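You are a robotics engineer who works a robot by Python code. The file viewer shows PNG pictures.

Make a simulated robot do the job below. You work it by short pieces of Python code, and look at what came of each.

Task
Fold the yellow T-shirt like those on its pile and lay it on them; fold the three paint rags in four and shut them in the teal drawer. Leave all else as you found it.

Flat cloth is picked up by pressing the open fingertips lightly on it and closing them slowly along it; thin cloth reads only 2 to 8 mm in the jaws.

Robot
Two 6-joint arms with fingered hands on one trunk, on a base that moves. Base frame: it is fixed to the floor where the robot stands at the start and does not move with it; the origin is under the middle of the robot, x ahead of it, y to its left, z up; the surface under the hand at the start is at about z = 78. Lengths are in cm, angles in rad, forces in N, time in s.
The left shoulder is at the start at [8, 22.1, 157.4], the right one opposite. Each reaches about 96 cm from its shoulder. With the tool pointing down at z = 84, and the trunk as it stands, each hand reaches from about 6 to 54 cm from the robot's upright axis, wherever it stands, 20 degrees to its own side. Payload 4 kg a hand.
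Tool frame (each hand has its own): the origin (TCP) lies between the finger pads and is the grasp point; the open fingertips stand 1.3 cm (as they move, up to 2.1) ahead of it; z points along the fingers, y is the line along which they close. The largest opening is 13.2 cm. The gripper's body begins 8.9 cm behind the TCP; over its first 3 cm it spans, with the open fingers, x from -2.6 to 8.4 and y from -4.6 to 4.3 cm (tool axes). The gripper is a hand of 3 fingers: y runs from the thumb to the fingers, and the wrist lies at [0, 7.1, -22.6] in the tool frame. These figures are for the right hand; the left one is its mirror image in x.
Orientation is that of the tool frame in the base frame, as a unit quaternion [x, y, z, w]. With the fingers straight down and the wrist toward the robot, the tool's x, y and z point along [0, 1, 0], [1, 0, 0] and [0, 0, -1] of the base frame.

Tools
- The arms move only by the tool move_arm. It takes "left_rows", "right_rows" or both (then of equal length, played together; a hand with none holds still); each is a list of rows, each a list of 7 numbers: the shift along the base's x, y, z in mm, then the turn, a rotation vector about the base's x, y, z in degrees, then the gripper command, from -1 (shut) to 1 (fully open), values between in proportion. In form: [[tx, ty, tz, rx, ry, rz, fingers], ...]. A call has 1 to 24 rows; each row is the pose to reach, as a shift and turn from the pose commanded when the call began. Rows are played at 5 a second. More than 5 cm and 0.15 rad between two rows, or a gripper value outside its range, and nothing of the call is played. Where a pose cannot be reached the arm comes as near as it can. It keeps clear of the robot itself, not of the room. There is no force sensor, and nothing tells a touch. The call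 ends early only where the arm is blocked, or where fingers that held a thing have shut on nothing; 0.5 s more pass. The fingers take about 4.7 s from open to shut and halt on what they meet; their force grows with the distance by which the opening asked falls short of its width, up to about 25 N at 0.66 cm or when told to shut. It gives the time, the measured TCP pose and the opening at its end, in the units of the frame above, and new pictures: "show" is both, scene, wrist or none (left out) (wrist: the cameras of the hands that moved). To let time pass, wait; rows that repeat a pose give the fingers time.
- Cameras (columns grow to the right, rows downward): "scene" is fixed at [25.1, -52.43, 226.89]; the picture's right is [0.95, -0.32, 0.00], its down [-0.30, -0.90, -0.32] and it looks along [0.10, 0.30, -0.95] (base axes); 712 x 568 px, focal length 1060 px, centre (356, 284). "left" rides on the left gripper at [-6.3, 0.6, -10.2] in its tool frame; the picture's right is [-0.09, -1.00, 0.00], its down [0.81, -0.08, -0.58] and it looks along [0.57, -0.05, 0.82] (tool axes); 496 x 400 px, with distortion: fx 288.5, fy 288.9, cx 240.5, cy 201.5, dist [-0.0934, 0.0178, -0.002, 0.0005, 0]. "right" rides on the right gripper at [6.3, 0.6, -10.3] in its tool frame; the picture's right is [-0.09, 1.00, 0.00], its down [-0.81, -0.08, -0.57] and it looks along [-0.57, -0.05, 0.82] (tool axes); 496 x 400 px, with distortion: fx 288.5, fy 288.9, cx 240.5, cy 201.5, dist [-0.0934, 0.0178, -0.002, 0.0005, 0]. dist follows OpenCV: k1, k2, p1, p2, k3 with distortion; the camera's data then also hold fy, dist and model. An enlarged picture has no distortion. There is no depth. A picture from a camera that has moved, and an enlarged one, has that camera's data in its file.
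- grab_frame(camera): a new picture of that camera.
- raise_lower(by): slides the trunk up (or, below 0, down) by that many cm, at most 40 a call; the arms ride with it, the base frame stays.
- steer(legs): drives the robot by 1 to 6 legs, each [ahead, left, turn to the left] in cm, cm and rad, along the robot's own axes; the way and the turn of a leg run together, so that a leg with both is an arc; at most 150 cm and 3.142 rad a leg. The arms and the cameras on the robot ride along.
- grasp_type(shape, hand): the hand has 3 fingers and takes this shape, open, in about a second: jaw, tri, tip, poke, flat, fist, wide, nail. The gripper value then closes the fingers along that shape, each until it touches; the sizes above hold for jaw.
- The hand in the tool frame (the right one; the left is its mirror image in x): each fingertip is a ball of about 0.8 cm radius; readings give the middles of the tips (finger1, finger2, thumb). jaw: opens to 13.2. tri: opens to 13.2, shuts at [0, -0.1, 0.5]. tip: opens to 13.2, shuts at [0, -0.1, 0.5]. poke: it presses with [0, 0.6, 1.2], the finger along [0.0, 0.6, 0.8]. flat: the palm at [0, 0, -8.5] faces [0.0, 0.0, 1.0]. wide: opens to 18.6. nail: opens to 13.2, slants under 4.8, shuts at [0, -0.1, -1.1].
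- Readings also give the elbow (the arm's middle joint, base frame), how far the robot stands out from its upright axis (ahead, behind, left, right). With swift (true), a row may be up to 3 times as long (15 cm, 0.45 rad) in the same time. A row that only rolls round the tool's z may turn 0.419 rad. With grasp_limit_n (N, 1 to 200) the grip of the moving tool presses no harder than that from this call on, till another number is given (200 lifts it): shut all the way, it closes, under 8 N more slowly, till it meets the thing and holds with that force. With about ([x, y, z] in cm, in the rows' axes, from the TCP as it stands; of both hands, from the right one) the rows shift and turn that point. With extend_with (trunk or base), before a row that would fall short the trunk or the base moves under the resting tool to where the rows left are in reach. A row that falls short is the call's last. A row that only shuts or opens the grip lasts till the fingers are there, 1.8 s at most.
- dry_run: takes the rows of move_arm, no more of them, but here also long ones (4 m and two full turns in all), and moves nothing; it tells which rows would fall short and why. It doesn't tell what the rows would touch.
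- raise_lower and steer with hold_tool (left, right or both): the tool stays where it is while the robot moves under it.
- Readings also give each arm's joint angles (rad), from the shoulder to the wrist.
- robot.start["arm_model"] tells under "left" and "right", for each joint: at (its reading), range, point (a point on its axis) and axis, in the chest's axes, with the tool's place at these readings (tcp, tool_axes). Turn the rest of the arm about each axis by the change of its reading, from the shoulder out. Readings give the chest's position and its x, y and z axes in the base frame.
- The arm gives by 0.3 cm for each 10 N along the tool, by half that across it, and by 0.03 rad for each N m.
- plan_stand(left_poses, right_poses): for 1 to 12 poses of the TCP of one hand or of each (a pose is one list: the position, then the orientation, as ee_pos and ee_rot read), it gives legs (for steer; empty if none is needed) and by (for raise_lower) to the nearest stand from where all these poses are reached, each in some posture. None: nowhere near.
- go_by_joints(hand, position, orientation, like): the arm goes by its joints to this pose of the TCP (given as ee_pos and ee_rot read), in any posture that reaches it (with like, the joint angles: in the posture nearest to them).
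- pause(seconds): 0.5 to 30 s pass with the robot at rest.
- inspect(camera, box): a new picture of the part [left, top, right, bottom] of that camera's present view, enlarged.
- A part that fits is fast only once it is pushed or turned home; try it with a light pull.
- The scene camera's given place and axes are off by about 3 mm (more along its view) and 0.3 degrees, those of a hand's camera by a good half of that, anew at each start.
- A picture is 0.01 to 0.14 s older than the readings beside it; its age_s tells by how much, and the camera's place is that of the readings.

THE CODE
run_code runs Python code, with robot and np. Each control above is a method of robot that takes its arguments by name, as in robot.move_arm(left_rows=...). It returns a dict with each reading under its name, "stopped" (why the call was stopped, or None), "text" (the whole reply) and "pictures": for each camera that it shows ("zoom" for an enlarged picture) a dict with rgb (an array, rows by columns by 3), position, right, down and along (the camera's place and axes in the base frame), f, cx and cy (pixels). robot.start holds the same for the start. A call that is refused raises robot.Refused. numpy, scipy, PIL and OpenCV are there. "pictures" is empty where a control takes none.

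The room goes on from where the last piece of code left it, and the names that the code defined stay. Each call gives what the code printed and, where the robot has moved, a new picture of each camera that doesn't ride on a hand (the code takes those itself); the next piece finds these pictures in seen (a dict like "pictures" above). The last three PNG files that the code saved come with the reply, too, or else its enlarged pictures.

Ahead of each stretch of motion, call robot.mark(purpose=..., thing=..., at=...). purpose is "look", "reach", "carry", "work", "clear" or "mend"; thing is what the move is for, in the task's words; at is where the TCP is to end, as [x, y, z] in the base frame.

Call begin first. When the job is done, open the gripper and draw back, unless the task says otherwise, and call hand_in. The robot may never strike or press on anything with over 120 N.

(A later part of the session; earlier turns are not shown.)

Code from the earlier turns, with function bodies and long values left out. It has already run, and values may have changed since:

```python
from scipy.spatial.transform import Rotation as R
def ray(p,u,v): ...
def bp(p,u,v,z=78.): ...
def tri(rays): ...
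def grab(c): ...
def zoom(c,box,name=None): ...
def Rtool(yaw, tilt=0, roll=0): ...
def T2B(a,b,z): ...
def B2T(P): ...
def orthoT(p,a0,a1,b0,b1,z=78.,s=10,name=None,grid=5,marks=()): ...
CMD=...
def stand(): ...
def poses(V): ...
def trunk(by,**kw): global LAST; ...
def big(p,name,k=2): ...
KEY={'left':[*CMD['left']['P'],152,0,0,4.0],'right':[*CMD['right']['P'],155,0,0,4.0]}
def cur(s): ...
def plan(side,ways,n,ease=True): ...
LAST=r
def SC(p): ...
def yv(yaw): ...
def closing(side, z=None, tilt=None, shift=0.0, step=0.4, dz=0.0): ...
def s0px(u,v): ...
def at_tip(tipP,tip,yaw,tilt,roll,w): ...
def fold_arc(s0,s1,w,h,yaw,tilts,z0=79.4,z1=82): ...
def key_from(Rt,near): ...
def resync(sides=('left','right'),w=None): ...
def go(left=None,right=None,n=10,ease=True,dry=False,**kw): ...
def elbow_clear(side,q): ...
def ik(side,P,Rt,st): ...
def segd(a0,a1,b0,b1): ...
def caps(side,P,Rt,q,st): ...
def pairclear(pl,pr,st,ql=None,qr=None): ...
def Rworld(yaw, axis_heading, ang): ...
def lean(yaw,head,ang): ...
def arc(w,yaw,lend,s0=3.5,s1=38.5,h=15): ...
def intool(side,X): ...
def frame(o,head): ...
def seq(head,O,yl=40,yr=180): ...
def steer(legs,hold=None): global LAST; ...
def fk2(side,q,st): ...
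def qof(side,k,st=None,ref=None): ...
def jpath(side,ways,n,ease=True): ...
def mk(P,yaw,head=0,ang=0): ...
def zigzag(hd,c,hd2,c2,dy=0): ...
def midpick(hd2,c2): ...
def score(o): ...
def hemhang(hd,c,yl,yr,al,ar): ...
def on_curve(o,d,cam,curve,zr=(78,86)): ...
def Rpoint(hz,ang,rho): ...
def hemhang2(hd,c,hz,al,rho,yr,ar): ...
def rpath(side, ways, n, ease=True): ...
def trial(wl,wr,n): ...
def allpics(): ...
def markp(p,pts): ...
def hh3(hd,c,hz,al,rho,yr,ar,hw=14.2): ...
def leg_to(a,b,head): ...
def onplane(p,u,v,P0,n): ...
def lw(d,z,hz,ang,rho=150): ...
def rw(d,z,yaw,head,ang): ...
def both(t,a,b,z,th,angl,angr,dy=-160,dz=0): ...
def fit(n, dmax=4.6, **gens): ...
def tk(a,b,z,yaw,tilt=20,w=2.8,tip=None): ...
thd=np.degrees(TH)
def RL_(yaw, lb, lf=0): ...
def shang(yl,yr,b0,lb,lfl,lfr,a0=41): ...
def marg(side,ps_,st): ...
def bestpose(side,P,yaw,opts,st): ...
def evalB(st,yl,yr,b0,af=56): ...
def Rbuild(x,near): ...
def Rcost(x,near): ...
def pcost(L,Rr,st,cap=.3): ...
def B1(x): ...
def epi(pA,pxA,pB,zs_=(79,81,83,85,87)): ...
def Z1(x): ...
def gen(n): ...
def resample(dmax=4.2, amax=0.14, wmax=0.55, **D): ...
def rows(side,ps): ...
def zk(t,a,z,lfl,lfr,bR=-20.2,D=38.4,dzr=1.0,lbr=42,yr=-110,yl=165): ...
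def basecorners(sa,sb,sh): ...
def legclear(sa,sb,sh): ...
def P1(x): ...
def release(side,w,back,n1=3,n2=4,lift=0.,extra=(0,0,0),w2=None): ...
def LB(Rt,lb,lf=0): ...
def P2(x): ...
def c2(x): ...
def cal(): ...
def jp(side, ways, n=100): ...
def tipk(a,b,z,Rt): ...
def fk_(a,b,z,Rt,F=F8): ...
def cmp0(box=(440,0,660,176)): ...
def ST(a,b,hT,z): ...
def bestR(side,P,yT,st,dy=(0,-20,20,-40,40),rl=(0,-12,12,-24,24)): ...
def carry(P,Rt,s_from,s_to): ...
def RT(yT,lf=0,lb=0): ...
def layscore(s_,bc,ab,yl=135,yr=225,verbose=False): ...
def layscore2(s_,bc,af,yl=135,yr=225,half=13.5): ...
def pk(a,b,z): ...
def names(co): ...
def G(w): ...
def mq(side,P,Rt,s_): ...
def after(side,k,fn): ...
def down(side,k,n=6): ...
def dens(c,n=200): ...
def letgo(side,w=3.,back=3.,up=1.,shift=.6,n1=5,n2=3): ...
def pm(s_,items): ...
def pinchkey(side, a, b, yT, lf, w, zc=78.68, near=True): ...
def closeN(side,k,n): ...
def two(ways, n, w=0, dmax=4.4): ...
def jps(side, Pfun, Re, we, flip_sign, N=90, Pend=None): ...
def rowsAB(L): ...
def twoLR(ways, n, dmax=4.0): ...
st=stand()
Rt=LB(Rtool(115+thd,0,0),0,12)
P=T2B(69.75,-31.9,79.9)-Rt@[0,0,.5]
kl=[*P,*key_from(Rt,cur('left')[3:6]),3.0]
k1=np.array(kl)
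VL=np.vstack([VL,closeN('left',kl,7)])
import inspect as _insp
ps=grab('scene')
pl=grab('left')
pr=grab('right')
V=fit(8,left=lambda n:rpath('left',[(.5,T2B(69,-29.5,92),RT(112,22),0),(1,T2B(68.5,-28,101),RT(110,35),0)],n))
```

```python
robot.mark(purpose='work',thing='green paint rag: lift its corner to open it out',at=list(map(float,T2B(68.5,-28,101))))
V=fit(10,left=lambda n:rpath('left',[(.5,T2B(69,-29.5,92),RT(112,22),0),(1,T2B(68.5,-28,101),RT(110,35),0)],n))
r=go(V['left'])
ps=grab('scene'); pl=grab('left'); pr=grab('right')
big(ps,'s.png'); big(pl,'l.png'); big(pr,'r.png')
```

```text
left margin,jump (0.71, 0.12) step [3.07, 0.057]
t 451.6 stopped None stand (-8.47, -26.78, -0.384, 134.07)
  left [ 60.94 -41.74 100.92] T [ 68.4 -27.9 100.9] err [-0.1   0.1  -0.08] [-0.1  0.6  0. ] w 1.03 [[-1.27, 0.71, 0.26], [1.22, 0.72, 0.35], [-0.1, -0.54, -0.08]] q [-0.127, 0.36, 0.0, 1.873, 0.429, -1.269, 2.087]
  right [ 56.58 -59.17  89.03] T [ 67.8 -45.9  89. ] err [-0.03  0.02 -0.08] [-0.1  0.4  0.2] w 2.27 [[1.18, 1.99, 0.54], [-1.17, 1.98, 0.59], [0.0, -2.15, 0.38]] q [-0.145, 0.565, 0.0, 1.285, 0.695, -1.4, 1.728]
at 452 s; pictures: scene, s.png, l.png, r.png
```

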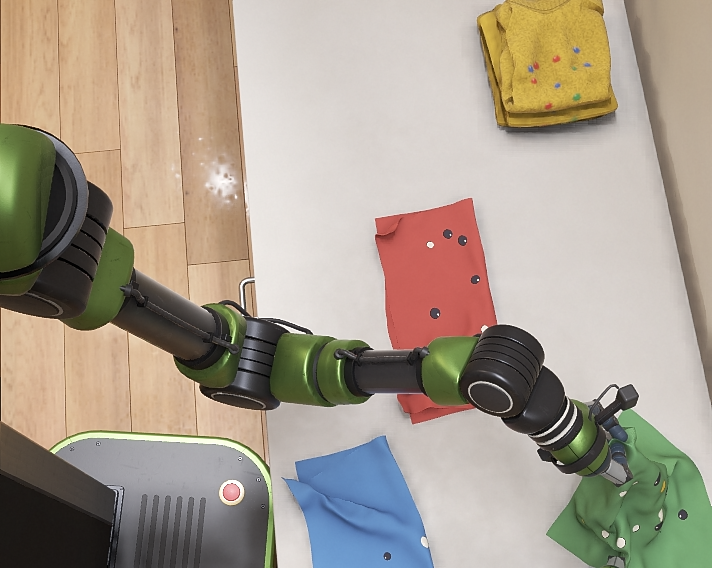

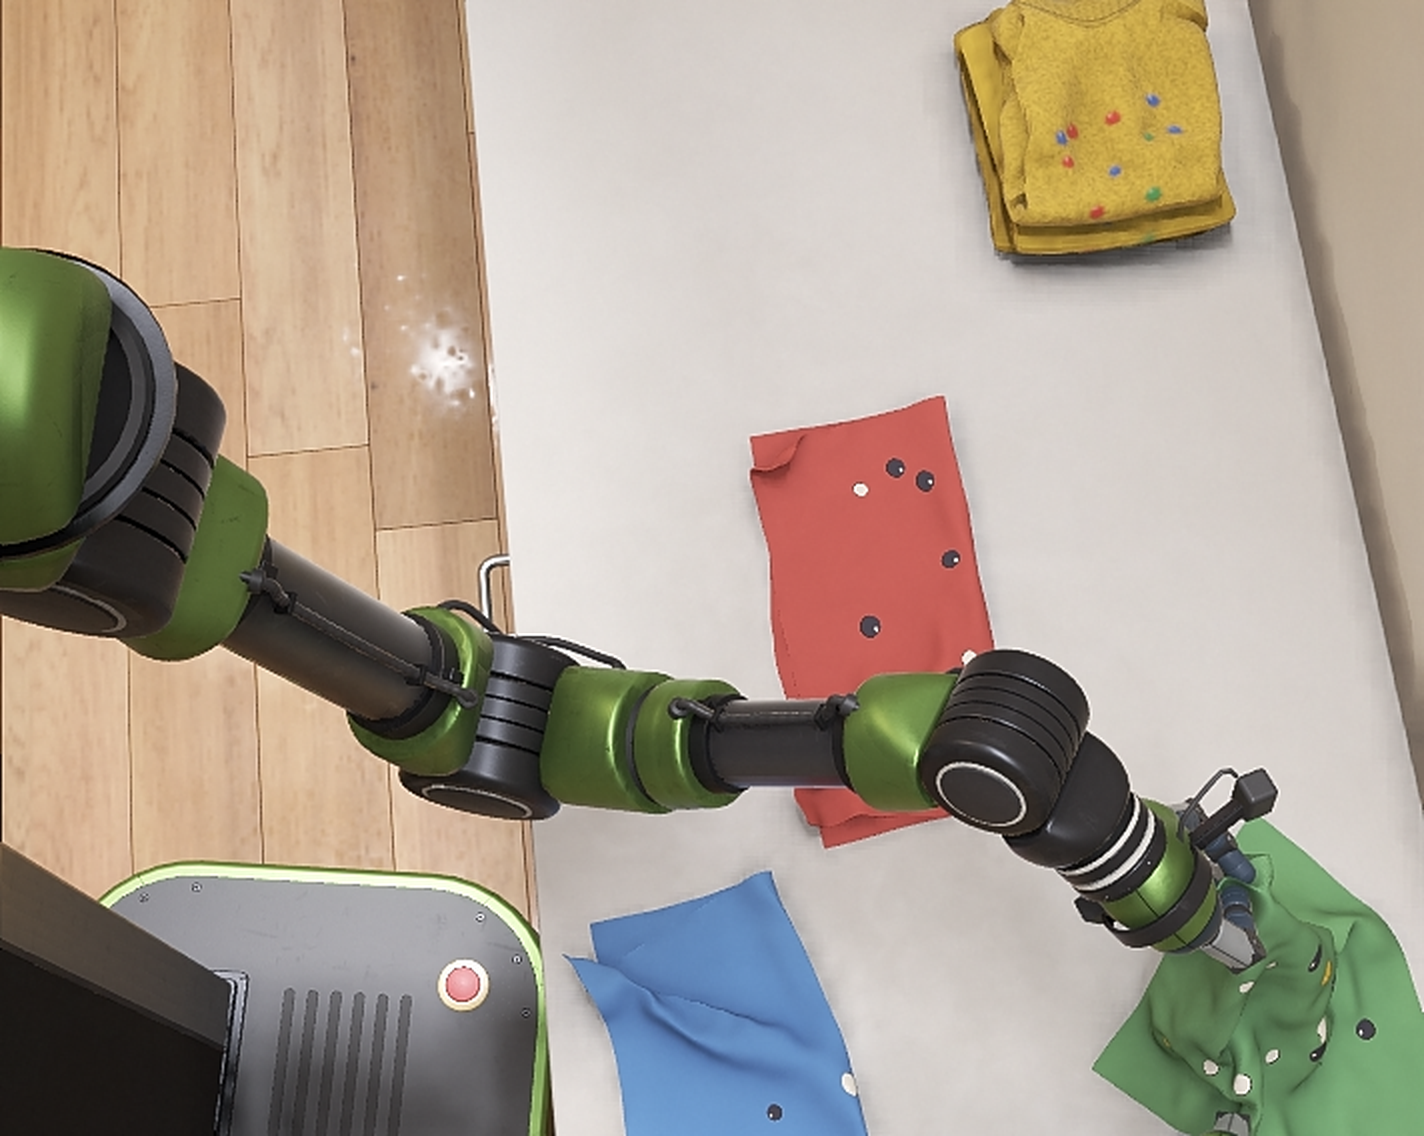

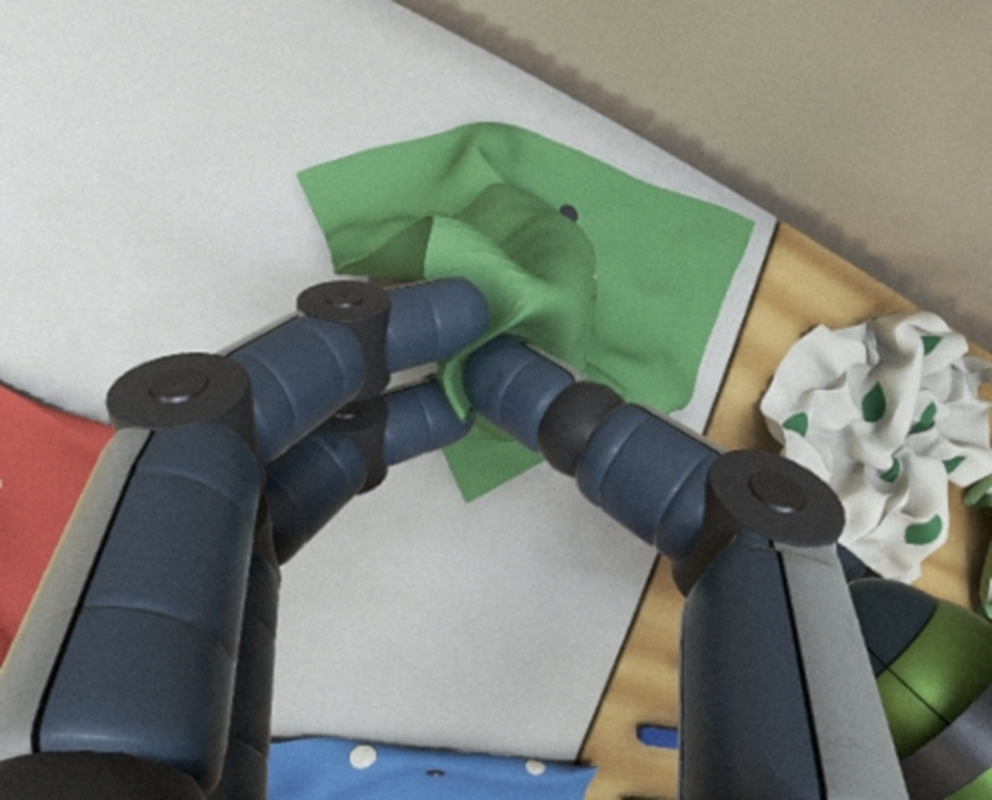

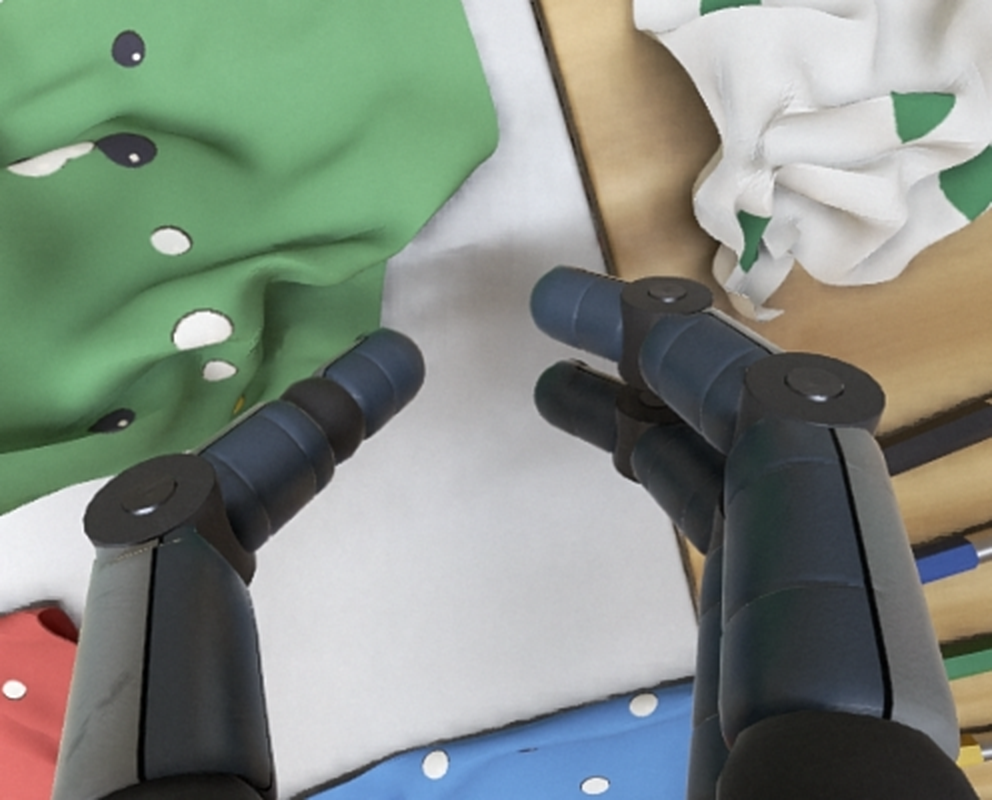

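```python
zs=zoom('scene',(520,440,680,568),'z1.png')
orthoT(SC(ps),50,92,-55,-10,z=78.3,s=18,name='o1.png')
orthoT(pl,50,92,-55,-10,z=78.3,s=18,name='o2.png')
print(B2T(bp(SC(ps),546.3,535,78.3)),B2T(bp(pl,234,251,78.3)))
X,e=tri([ray(SC(ps),546.3,535),ray(pl,234,251)]);print(B2T(X),e)
```

```text
[ 62.80594034 -35.59234329  78.3       ] [ 62.55698996 -35.47097708  78.3       ]
[ 62.67613787 -35.5167976   78.44870164] [0.13325892585858812, 0.13325892585858684]
at 452 s; pictures: z1.png, o1.png, o2.png
```

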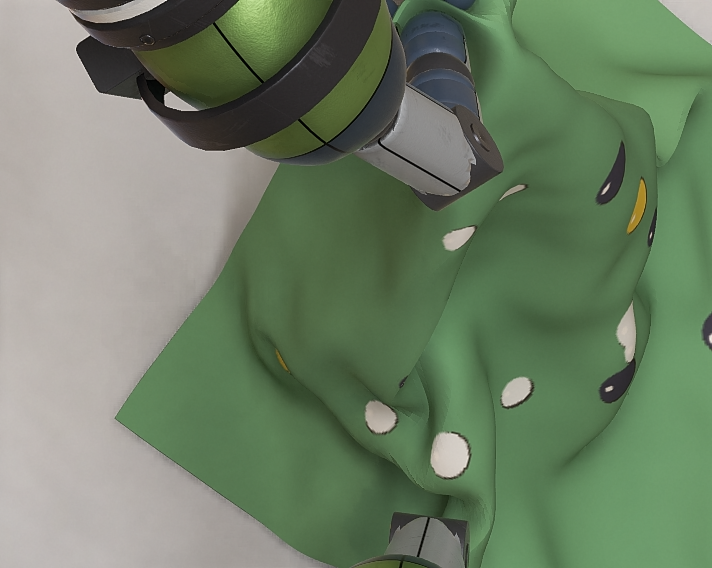

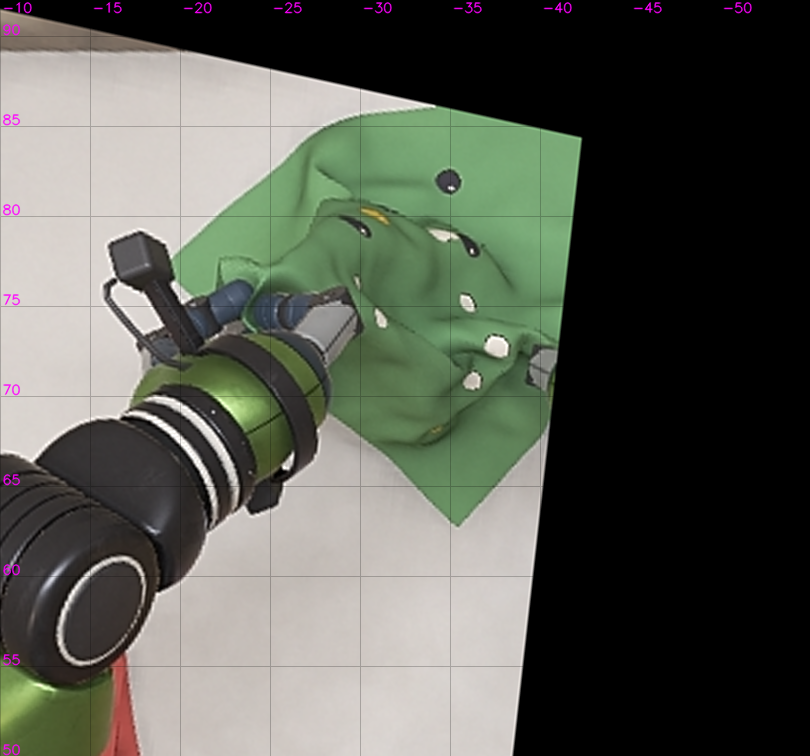

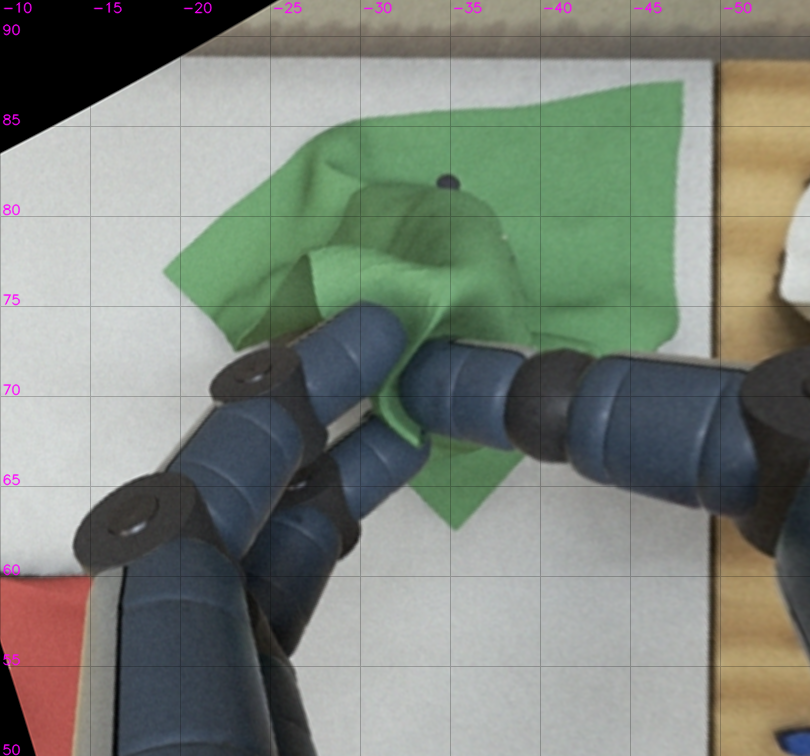

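```python
st=stand()
for y in(-100,-115,-125,-135):
    print(y,[mq('right',T2B(65,-35,79.2),RT(y,lf),st) for lf in(0,4)])
V=fit(9,dmax=3.5,left=lambda n:rpath('left',[(.5,T2B(67,-22,98.5),RT(105,35),0),(1,T2B(65,-17,93),RT(102,35),0)],n),
      right=lambda n:rpath('right',[(.45,T2B(65,-43.5,89),RT(-110,14),2.4),(1,T2B(63,-37,86),RT(-120,8),2.4)],n))
go(V['left'],V['right'],dry=True);print(len(V['left']),pairclear(poses(V['left']),poses(V['right']),st))
```

```text
-100 [(0.3, [-0.3, 0.8, 0.0, 0.6, 0.7, -1.2, 1.7]), (0.46, [-0.3, 0.7, 0.0, 0.8, 0.7, -1.2, 1.7])]
-115 [(0.47, [-0.3, 0.7, 0.0, 0.8, 0.6, -1.1, 2.0]), (0.58, [-0.3, 0.6, 0.0, 0.9, 0.6, -1.1, 2.0])]
-125 [(0.55, [-0.3, 0.7, 0.0, 0.9, 0.5, -1.1, 2.2]), (0.65, [-0.3, 0.6, 0.0, 1.0, 0.5, -1.0, 2.2])]
-135 [(0.59, [-0.4, 0.6, 0.0, 0.9, 0.4, -1.0, 2.4]), (0.61, [-0.4, 0.6, 0.0, 1.0, 0.4, -1.0, 2.4])]
left margin,jump (0.65, 0.06) step [2.27, 0.025]
right margin,jump (0.61, 0.07) step [2.13, 0.053]
ok
9 ((9.1, 0, 'f2', 'body'), 0.65, 0.61)
at 452 s; pictures: scene
```

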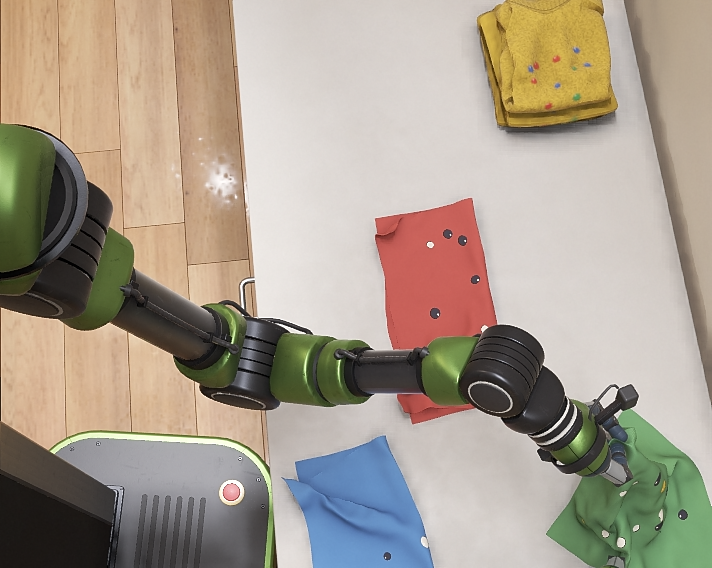

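```python
robot.mark(purpose='reach',thing='green paint rag: its second corner',at=list(map(float,T2B(64.5,-35,79.2))))
r=go(V['left'],V['right'])
ps=grab('scene'); pl=grab('left'); pr=grab('right')
big(pr,'r.png')
orthoT(SC(ps),50,92,-50,-5,z=78.3,s=18,name='o1.png')
orthoT(pr,52,78,-48,-20,z=78.3,s=30,name='o2.png')
```

```text
left margin,jump (0.65, 0.06) step [2.27, 0.025]
right margin,jump (0.61, 0.07) step [2.13, 0.053]
t 454.2 stopped None stand (-8.47, -26.78, -0.384, 134.07)
  left [ 59.82 -30.21  92.97] T [ 64.9 -16.9  93. ] err [-0.12  0.14 -0.03] [-0.   0.4  0.4] w 1.03 [[-1.27, 0.71, 0.26], [1.22, 0.72, 0.35], [-0.1, -0.54, -0.08]] q [0.112, 0.155, 0.0, 1.92, 0.658, -1.321, 1.712]
  right [ 53.71 -49.43  85.96] T [ 62.9 -37.   86. ] err [-0.05  0.05 -0.04] [-0.3  0.5  0.5] w 2.27 [[1.18, 1.99, 0.54], [-1.17, 1.98, 0.59], [0.0, -2.15, 0.38]] q [-0.319, 0.492, 0.0, 1.342, 0.536, -1.276, 2.182]
at 454 s; pictures: scene, r.png, o1.png, o2.png
```

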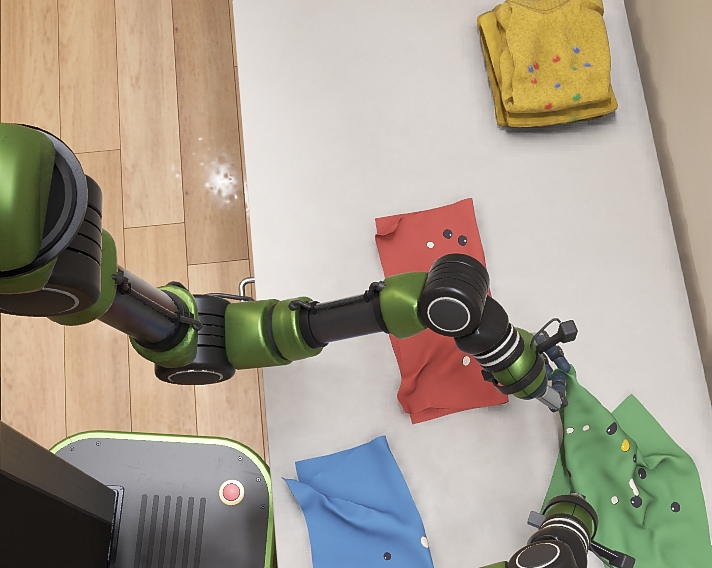

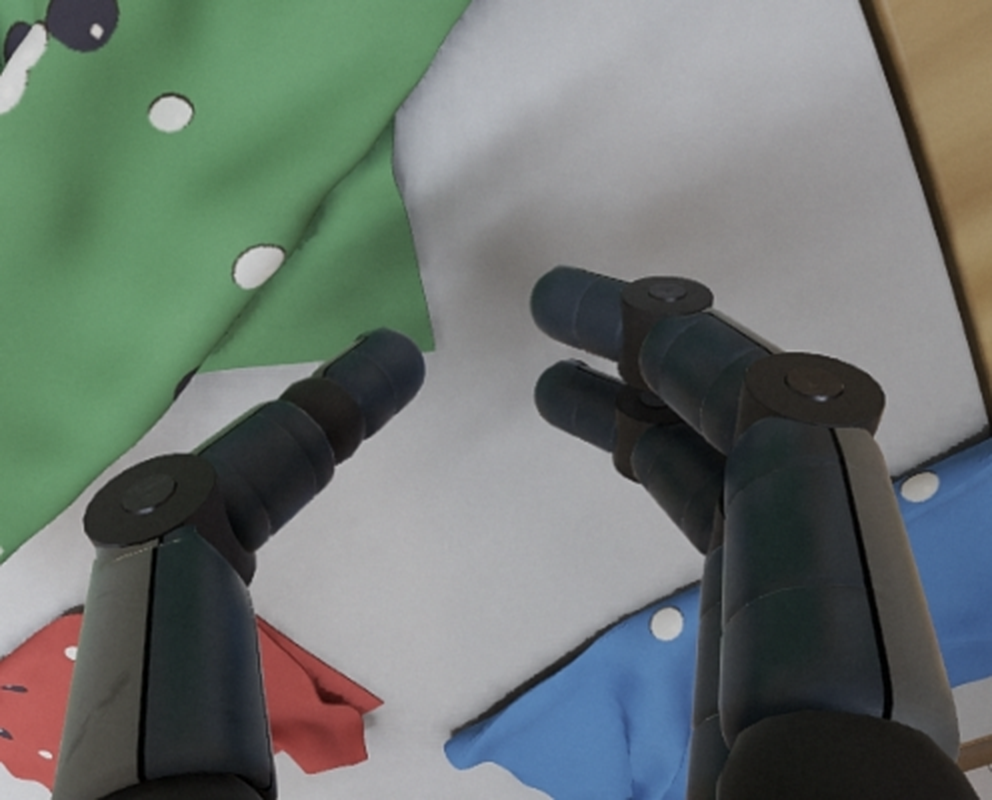

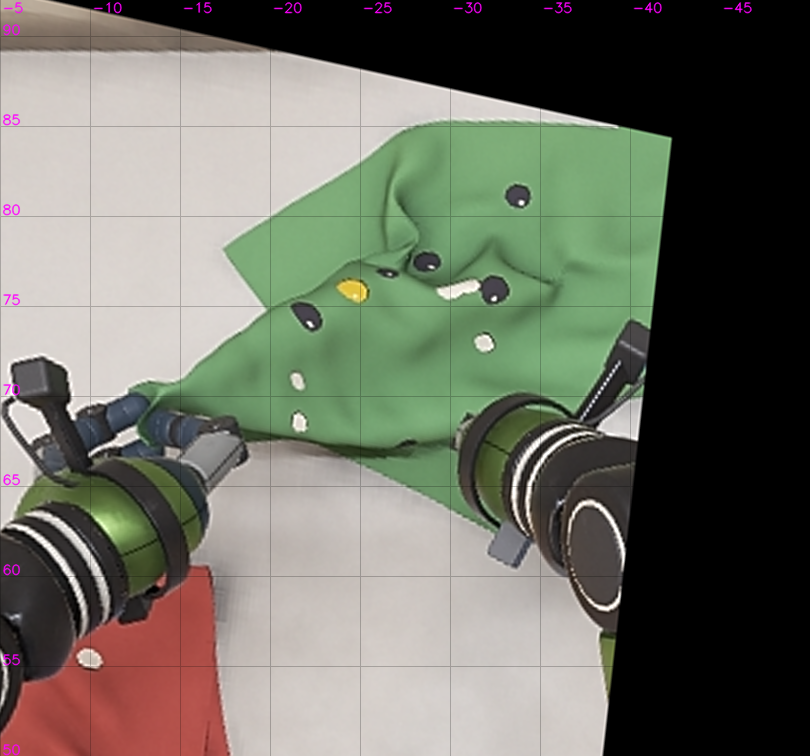

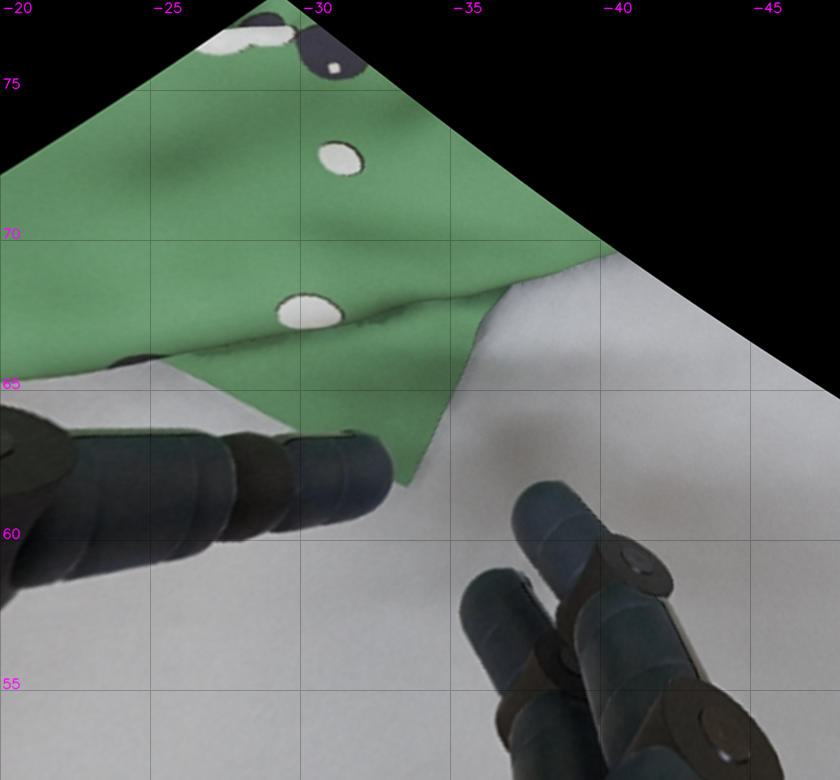

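```python
C=B2T(bp(pr,435/2,351/2,78.25));A_=B2T(bp(pr,200/2,372/2,78.25));B_=B2T(bp(pr,408/2,208/2,78.25))
print(C,np.degrees(np.arctan2(*(A_-C)[1::-1])),np.degrees(np.arctan2(*(B_-C)[1::-1])))
u=yv(64);v=yv(-26);Pt=C+2.75*u+1.85*v;print(Pt)
kR=[*T2B(Pt[0],Pt[1],79.13),-115+thd,2,0,2.2]
k1=[*T2B(Pt[0]-1.0,Pt[1]-1.0,81.2),-115+thd,2,1,2.2]
Vr=plan('right',[(.62,k1),(1,kR)],7)
r=go(right=Vr)
pr=grab('right');big(pr,'r.png');zoom('right',(150,100,330,260),'z1.png')
```

```text
[ 61.68496134 -33.54389976  78.25      ] 62.46330569594143 -26.56360255789416
[ 64.55325098 -31.88320275  78.25      ]
right margin,jump (0.42, 0.12) step [1.97, 0.062]
t 456.2 stopped None stand (-8.47, -26.78, -0.384, 134.08)
  left [ 59.79 -30.2   92.99] T [ 64.8 -16.9  93. ] err [-0.15  0.15 -0.01] [-0.   0.4  0.5] w 1.03 [[-1.27, 0.71, 0.26], [1.22, 0.72, 0.35], [-0.1, -0.54, -0.08]] q [0.112, 0.157, 0.0, 1.918, 0.658, -1.321, 1.712]
  right [ 56.4  -44.64  79.47] T [ 64.6 -31.7  79.5] err [0.04 0.16 0.34] [0.2 0.1 0.3] w 2.2 [[1.23, 1.92, 0.52], [-1.22, 1.93, 0.51], [-0.03, -1.73, 0.31]] q [-0.394, 0.726, 0.0, 0.775, 0.574, -1.127, 2.073]
at 456 s; pictures: scene, r.png, z1.png
```

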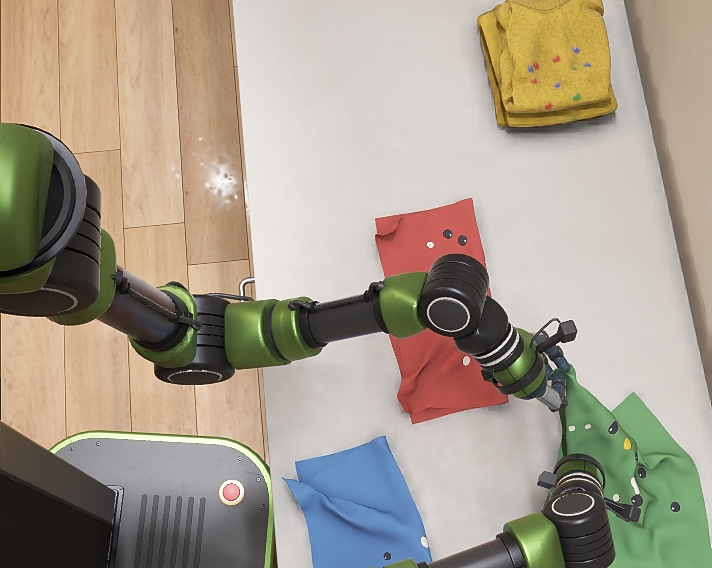

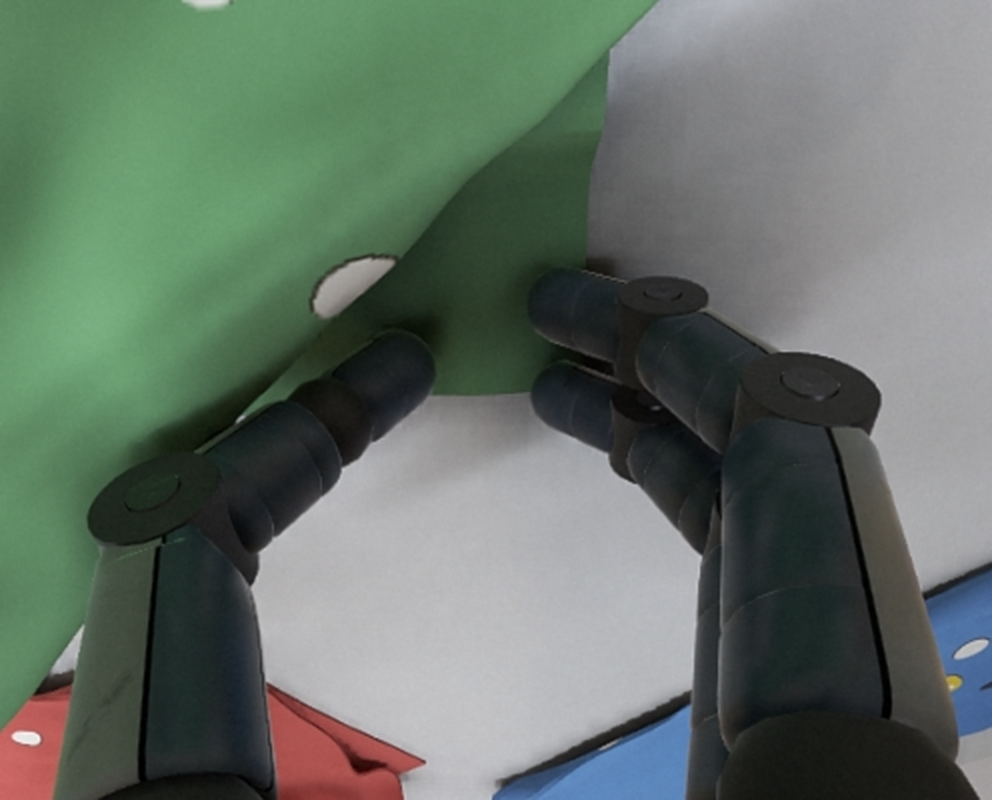

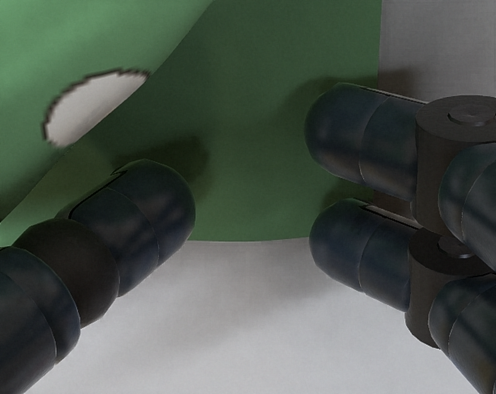

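```python
def tips(side):
    P=np.array(LAST[side+'_ee_pos']);Rt=R.from_quat(LAST[side+'_ee_rot']).as_matrix();return np.array([P+Rt@np.array(t) for t in LAST[side+'_fingertips']])
e1=B2T(bp(pr,218,197.5,78.25));e2=B2T(bp(pr,262,196.5,78.25));f1=B2T(bp(pr,294,100,78.25));f2=B2T(bp(pr,293,130,78.25))
def inset(p,q0,q1):
    d=(q1-q0)[:2];d/=np.linalg.norm(d);w=(p-q0)[:2];return round(float(d[0]*w[1]-d[1]*w[0]),2)
ins=[(inset(B2T(t),e1,e2),inset(B2T(t),f2,f1),round(t[2],2)) for t in tips('right')];print(ins)
if min(min(i[:2]) for i in ins)>.3:
    robot.mark(purpose='reach',thing='green paint rag: pinch its second corner',at=list(map(float,CMD['right']['P'])))
    r=go(right=closing('right'))
    pr=grab('right');big(pr,'r.png')
```

```text
[(2.81, 0.54, np.float64(79.01)), (0.37, 0.47, np.float64(79.03)), (1.24, 4.16, np.float64(79.1))]
right margin,jump (0.42, 0.04) step [0.0, 0.0]
t 458.1 stopped None stand (-8.47, -26.78, -0.384, 134.07)
  left [ 59.83 -30.2   92.98] T [ 64.9 -16.9  93. ] err [-0.11  0.15 -0.02] [-0.   0.4  0.5] w 1.03 [[-1.27, 0.71, 0.26], [1.22, 0.72, 0.35], [-0.1, -0.54, -0.08]] q [0.112, 0.155, 0.0, 1.92, 0.658, -1.321, 1.714]
  right [ 56.33 -44.71  79.19] T [ 64.5 -31.8  79.2] err [-0.03  0.09  0.06] [0.  0.2 0.3] w 0.75 [[1.24, 0.62, 0.19], [-1.21, 0.57, 0.28], [0.03, -0.49, 0.02]] q [-0.394, 0.724, 0.0, 0.771, 0.572, -1.126, 2.072]
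at 458 s; pictures: scene, r.png
```

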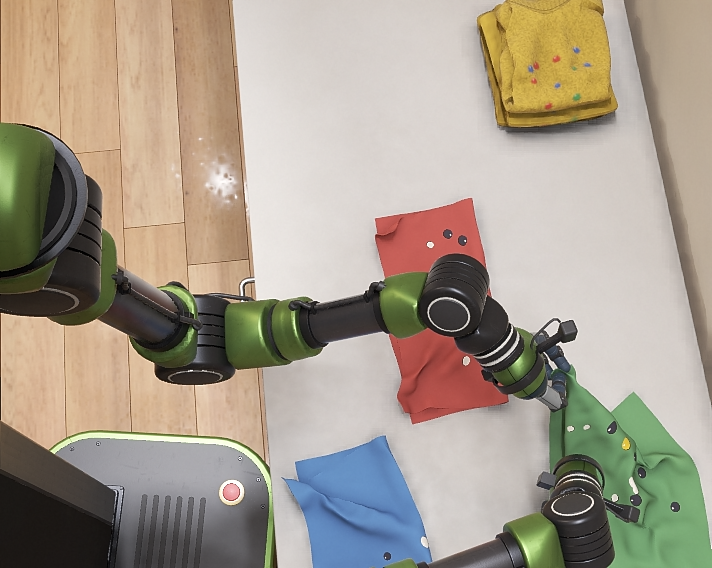

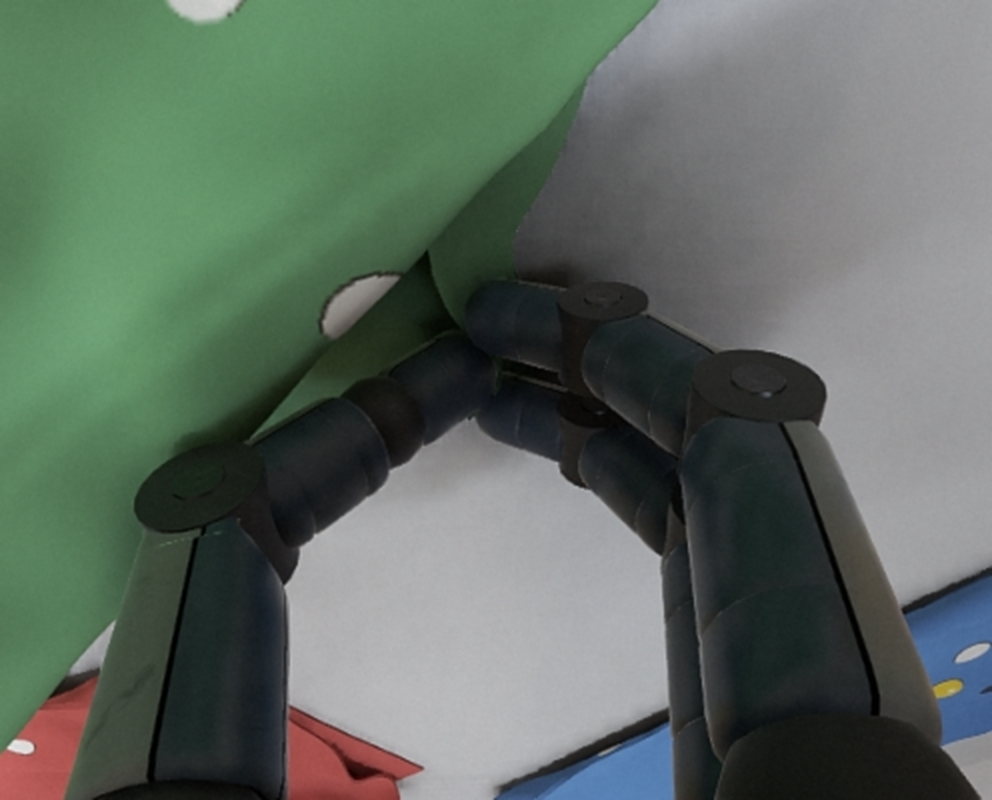

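```python
items=[(21,44,22,108,(0,15,30)),(23,44,22,95,(0,15,30)),(35,44,22,92,(10,25,40)),(50,44,22,93,(20,35,50)),(38,44,22,88,(10,25)),(30,44,22,80.5,(5,15,25))]
for s_ in[(-18,22,0),(-20,22,0),(-20,26,0),(-22,24,-2),(-20,33,0),(-16,24,8),(-18,20,8)]:
    for z in(146,152):
        print(s_,z,pm(ST(*s_,z),items))
```

```text
(-18, 22, 0) 146 [0.02, 0.21, 0.48, 0.9, 0.61, 0.56]
(-18, 22, 0) 152 [0.13, 0.28, 0.58, 0.9, 0.69, 0.67]
(-20, 22, 0) 146 [0.05, 0.24, 0.57, 0.92, 0.7, 0.57]
(-20, 22, 0) 152 [0.18, 0.31, 0.6, 0.82, 0.73, 0.71]
(-20, 26, 0) 146 [0.05, 0.3, 0.54, 0.96, 0.66, 0.64]
(-20, 26, 0) 152 [0.16, 0.36, 0.64, 0.87, 0.77, 0.73]
(-22, 24, -2) 146 [0.08, 0.28, 0.61, 0.95, 0.74, 0.6]
(-22, 24, -2) 152 [0.2, 0.35, 0.64, 0.71, 0.77, 0.75]
(-20, 33, 0) 146 [0.11, 0.38, 0.63, 1.01, 0.75, 0.64]
(-20, 33, 0) 152 [0.23, 0.45, 0.71, 0.91, 0.81, 0.76]
(-16, 24, 8) 146 [0.03, 0.28, 0.52, 0.87, 0.62, 0.55]
(-16, 24, 8) 152 [0.14, 0.34, 0.6, 0.95, 0.74, 0.62]
(-18, 20, 8) 146 [0.08, 0.32, 0.61, 0.96, 0.71, 0.58]
(-18, 20, 8) 152 [0.19, 0.33, 0.62, 0.84, 0.77, 0.7]
at 458 s; pictures: none, as the robot has not moved
```

```python
st=stand()
V=fit(10,dmax=3.0,left=lambda n:rpath('left',[(.5,T2B(66,-17.3,94),RT(97,35),0),(1,T2B(66.7,-17.6,96),RT(89,35),0)],n),
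      right=lambda n:rpath('right',[(.25,T2B(64,-33,83),RT(-113,8),0),(.6,T2B(63.4,-36.5,90),RT(-110,22),0),(1,T2B(63.3,-39.2,96),RT(-107,35),0)],n))
print([round(float(np.linalg.norm(a[:3]-b[:3])),1) for a,b in zip(V['left'],V['right'])],pairclear(poses(V['left']),poses(V['right']),st))
robot.mark(purpose='carry',thing='green paint rag: lift it by two corners',at=list(map(float,T2B(63.3,-39.2,114))))
r=go(V['left'],V['right'])
if r['left_gripper_width']>.3 and r['right_gripper_width']>.3:
    r=trunk(18);cal()
ps=grab('scene'); pl=grab('left'); pr=grab('right')
big(ps,'s.png'); big(pl,'l.png'); big(pr,'r.png')
```

```text
[20.2, 19.6, 19.1, 18.9, 19.1, 19.6, 20.1, 20.7, 21.3, 21.7, 21.9] ((4.8, 0, 'f2', 'body'), 0.48, 0.48)
left margin,jump (0.48, 0.03) step [0.52, 0.031]
right margin,jump (0.48, 0.16) step [2.65, 0.079]
t 460.7 stopped None stand (-8.47, -26.78, -0.384, 134.07)
  left [ 61.35 -31.2   95.91] T [ 66.6 -17.5  95.9] err [-0.12  0.1  -0.09] [-0.1  0.2  0.4] w 1.01 [[-1.3, 0.52, 0.24], [1.22, 0.72, 0.35], [-0.1, -0.54, -0.08]] q [0.105, 0.271, 0.0, 1.885, 0.658, -1.522, 1.588]
  right [ 53.54 -51.61  95.97] T [ 63.2 -39.1  96. ] err [-0.05  0.08 -0.03] [-0.2  0.3  0.2] w 0.62 [[1.22, 0.53, 0.35], [-1.21, 0.57, 0.28], [0.03, -0.49, 0.02]] q [-0.283, 0.321, 0.0, 1.773, 0.607, -1.26, 1.824]
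t 463.7 stopped None stand (-8.47, -26.78, -0.384, 152.0)
  left [ 61.39 -31.21 113.85] T [ 66.6 -17.5 113.8] err [-0.08  0.09 -0.15] [-0.1  0.2  0.4] w 1.01 [[-1.3, 0.52, 0.24], [1.22, 0.72, 0.35], [-0.1, -0.54, -0.08]] q [0.105, 0.271, 0.0, 1.885, 0.658, -1.524, 1.59]
  right [ 53.58 -51.69 113.87] T [ 63.3 -39.2 113.9] err [-0.01  0.   -0.13] [-0.2  0.3  0.2] w 0.62 [[1.22, 0.53, 0.35], [-1.21, 0.57, 0.28], [0.03, -0.49, 0.02]] q [-0.283, 0.321, 0.0, 1.773, 0.607, -1.26, 1.822]
at 464 s; pictures: scene, s.png, l.png, r.png
```

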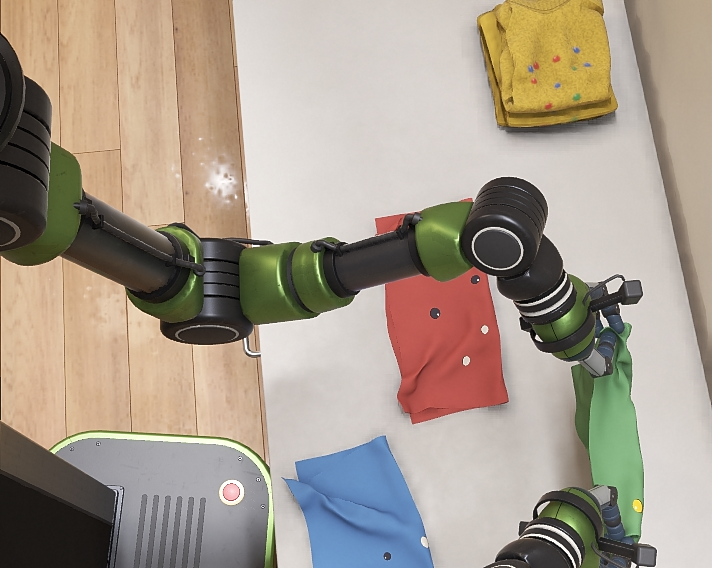

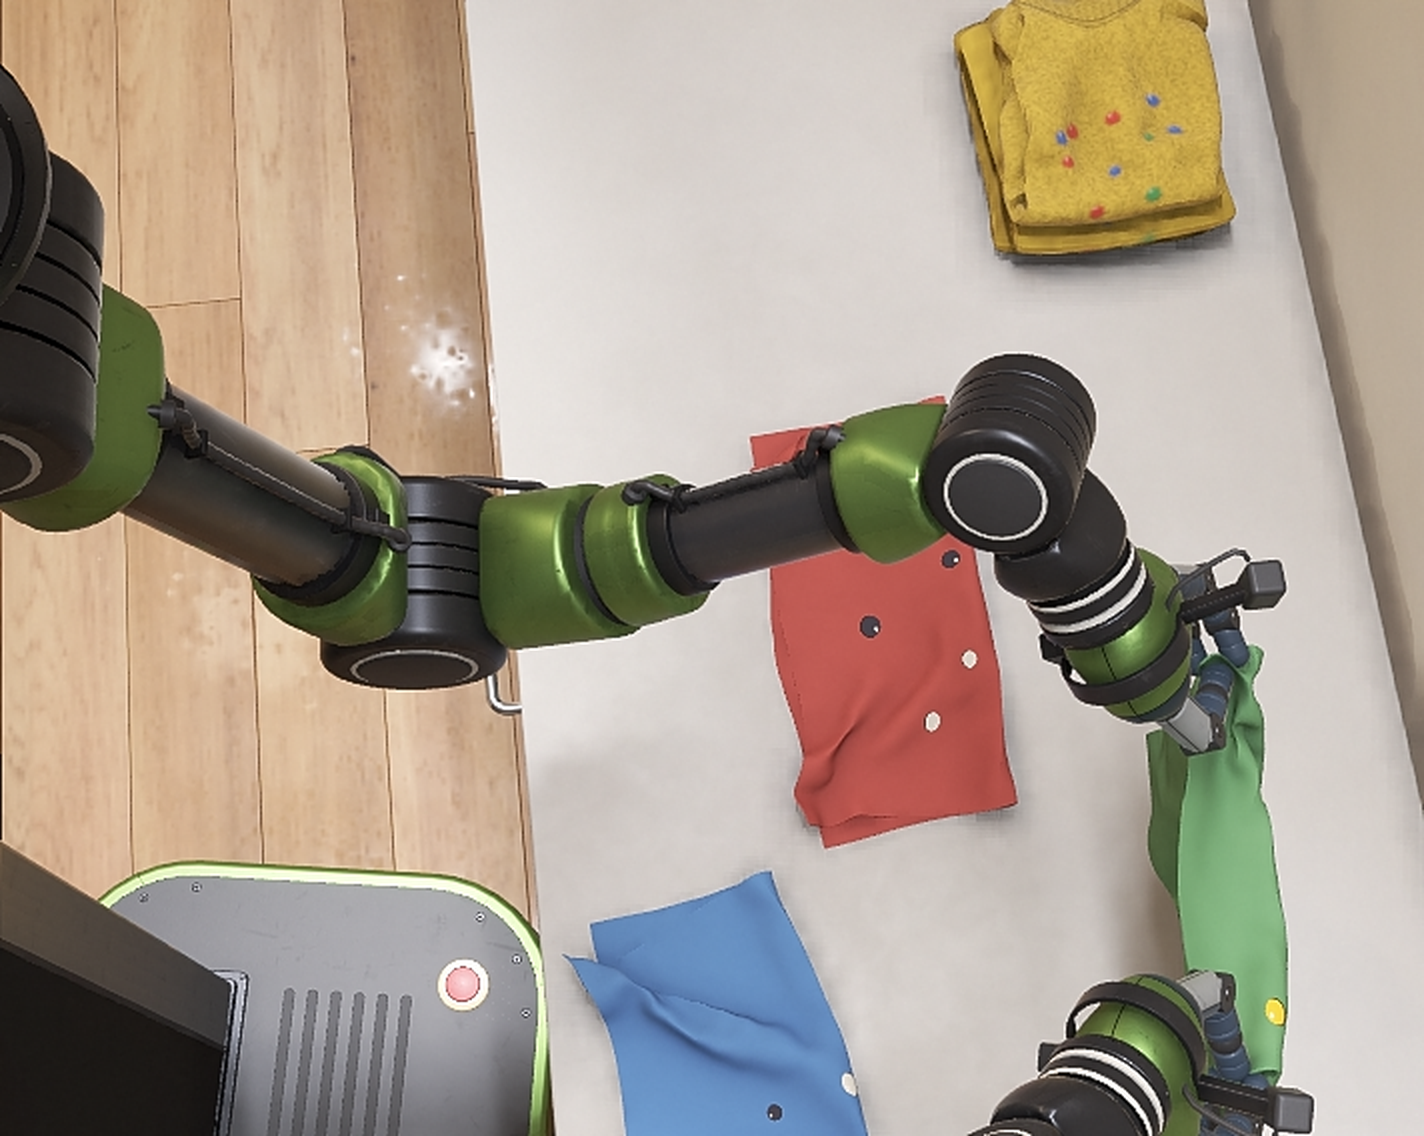

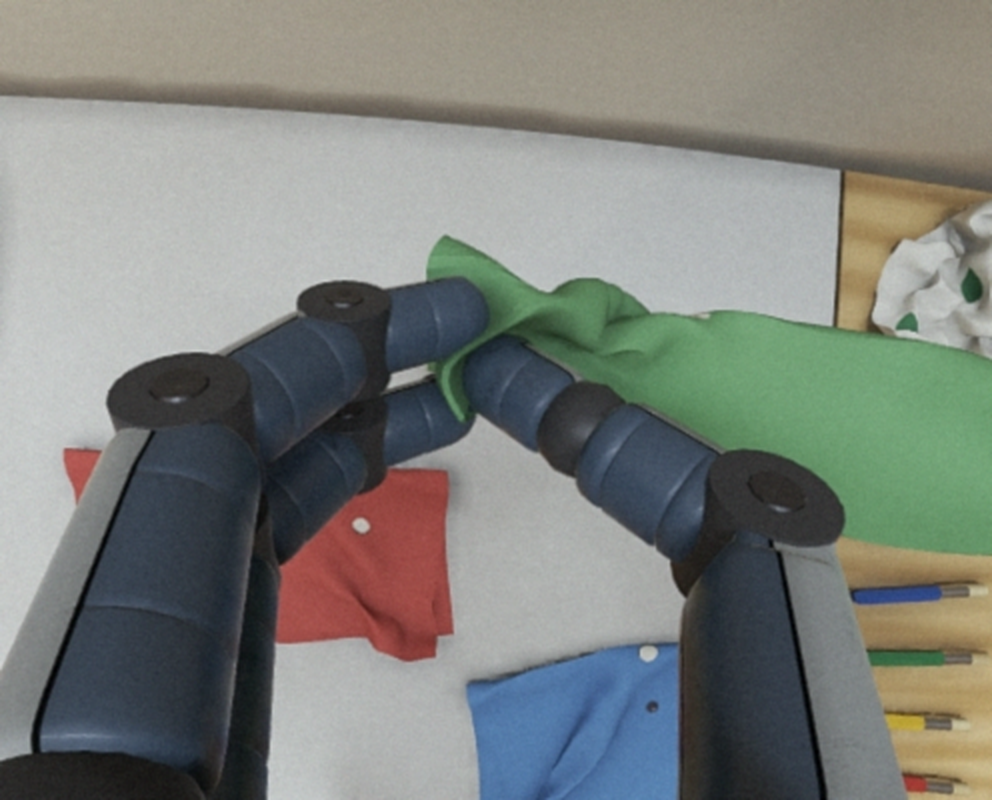

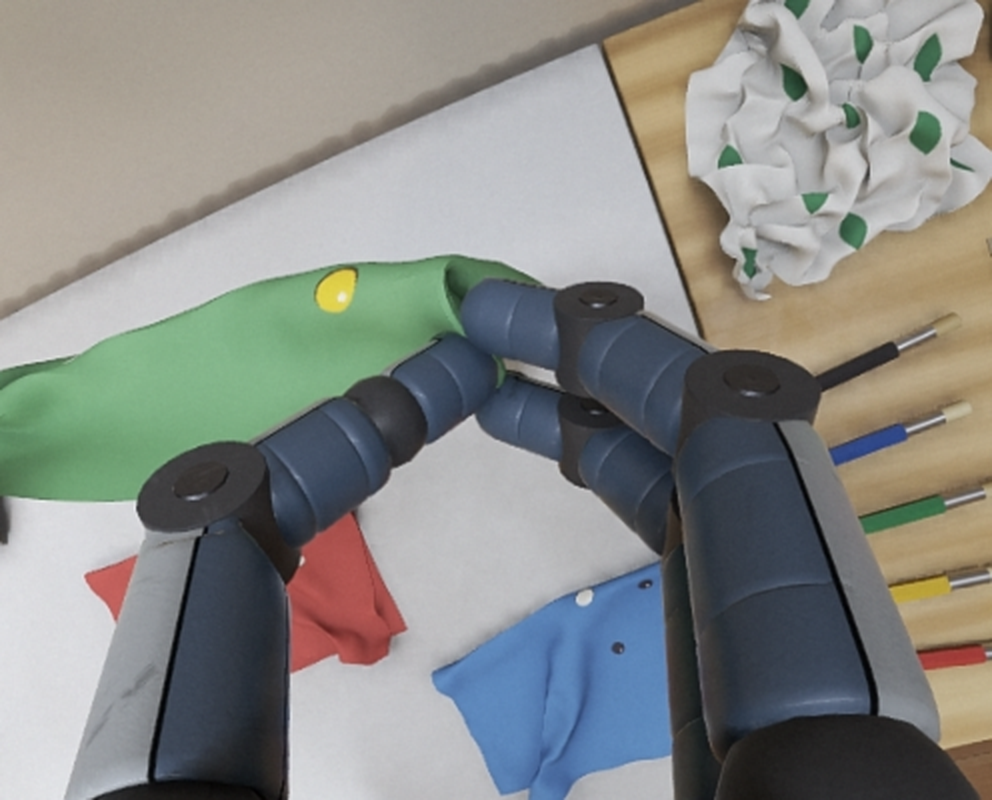

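```python
leg=leg_to(-21,24,-1+thd);print(leg)
Pe,_=carry(CMD['right']['P'],CMD['right']['R'],stand(),ST(-21,24,-1,152));print(B2T(Pe))
robot.mark(purpose='carry',thing='green paint rag: to the free part of the table',at=list(map(float,Pe)))
r=steer([leg]);cal()
print(B2T(np.array([*stand()[:2],0])),np.degrees(stand()[2])-thd)
ps=grab('scene'); pl=grab('left'); pr=grab('right')
big(ps,'s.png'); big(pl,'l.png'); big(pr,'r.png')
```

```text
[-23.212848012281878, 50.053612807151474, 0.15361653873674852]
[ 45.85563914  22.98308569 113.87      ]
t 467.6 stopped None stand (-14.45, 27.38, -0.24, 152.0)
  left [ 54.92  33.29 113.89] T [ 46.6  44.1 113.9] err [-0.4   0.27  0.04] [0.  0.2 0.6] w 1.01 [[-1.3, 0.52, 0.24], [1.22, 0.72, 0.35], [-0.1, -0.54, -0.08]] q [0.105, 0.271, 0.0, 1.887, 0.658, -1.524, 1.59]
  right [ 50.21  11.95 113.87] T [ 46.6  22.3 113.9] err [-0.32  0.32  0.  ] [-0.2  0.3  0.4] w 0.62 [[1.22, 0.53, 0.35], [-1.21, 0.57, 0.28], [0.03, -0.49, 0.02]] q [-0.283, 0.321, 0.0, 1.773, 0.607, -1.262, 1.824]
[-19.9097326   23.70800388   0.        ] -1.5509870831397574
at 468 s; pictures: scene, s.png, l.png, r.png
```

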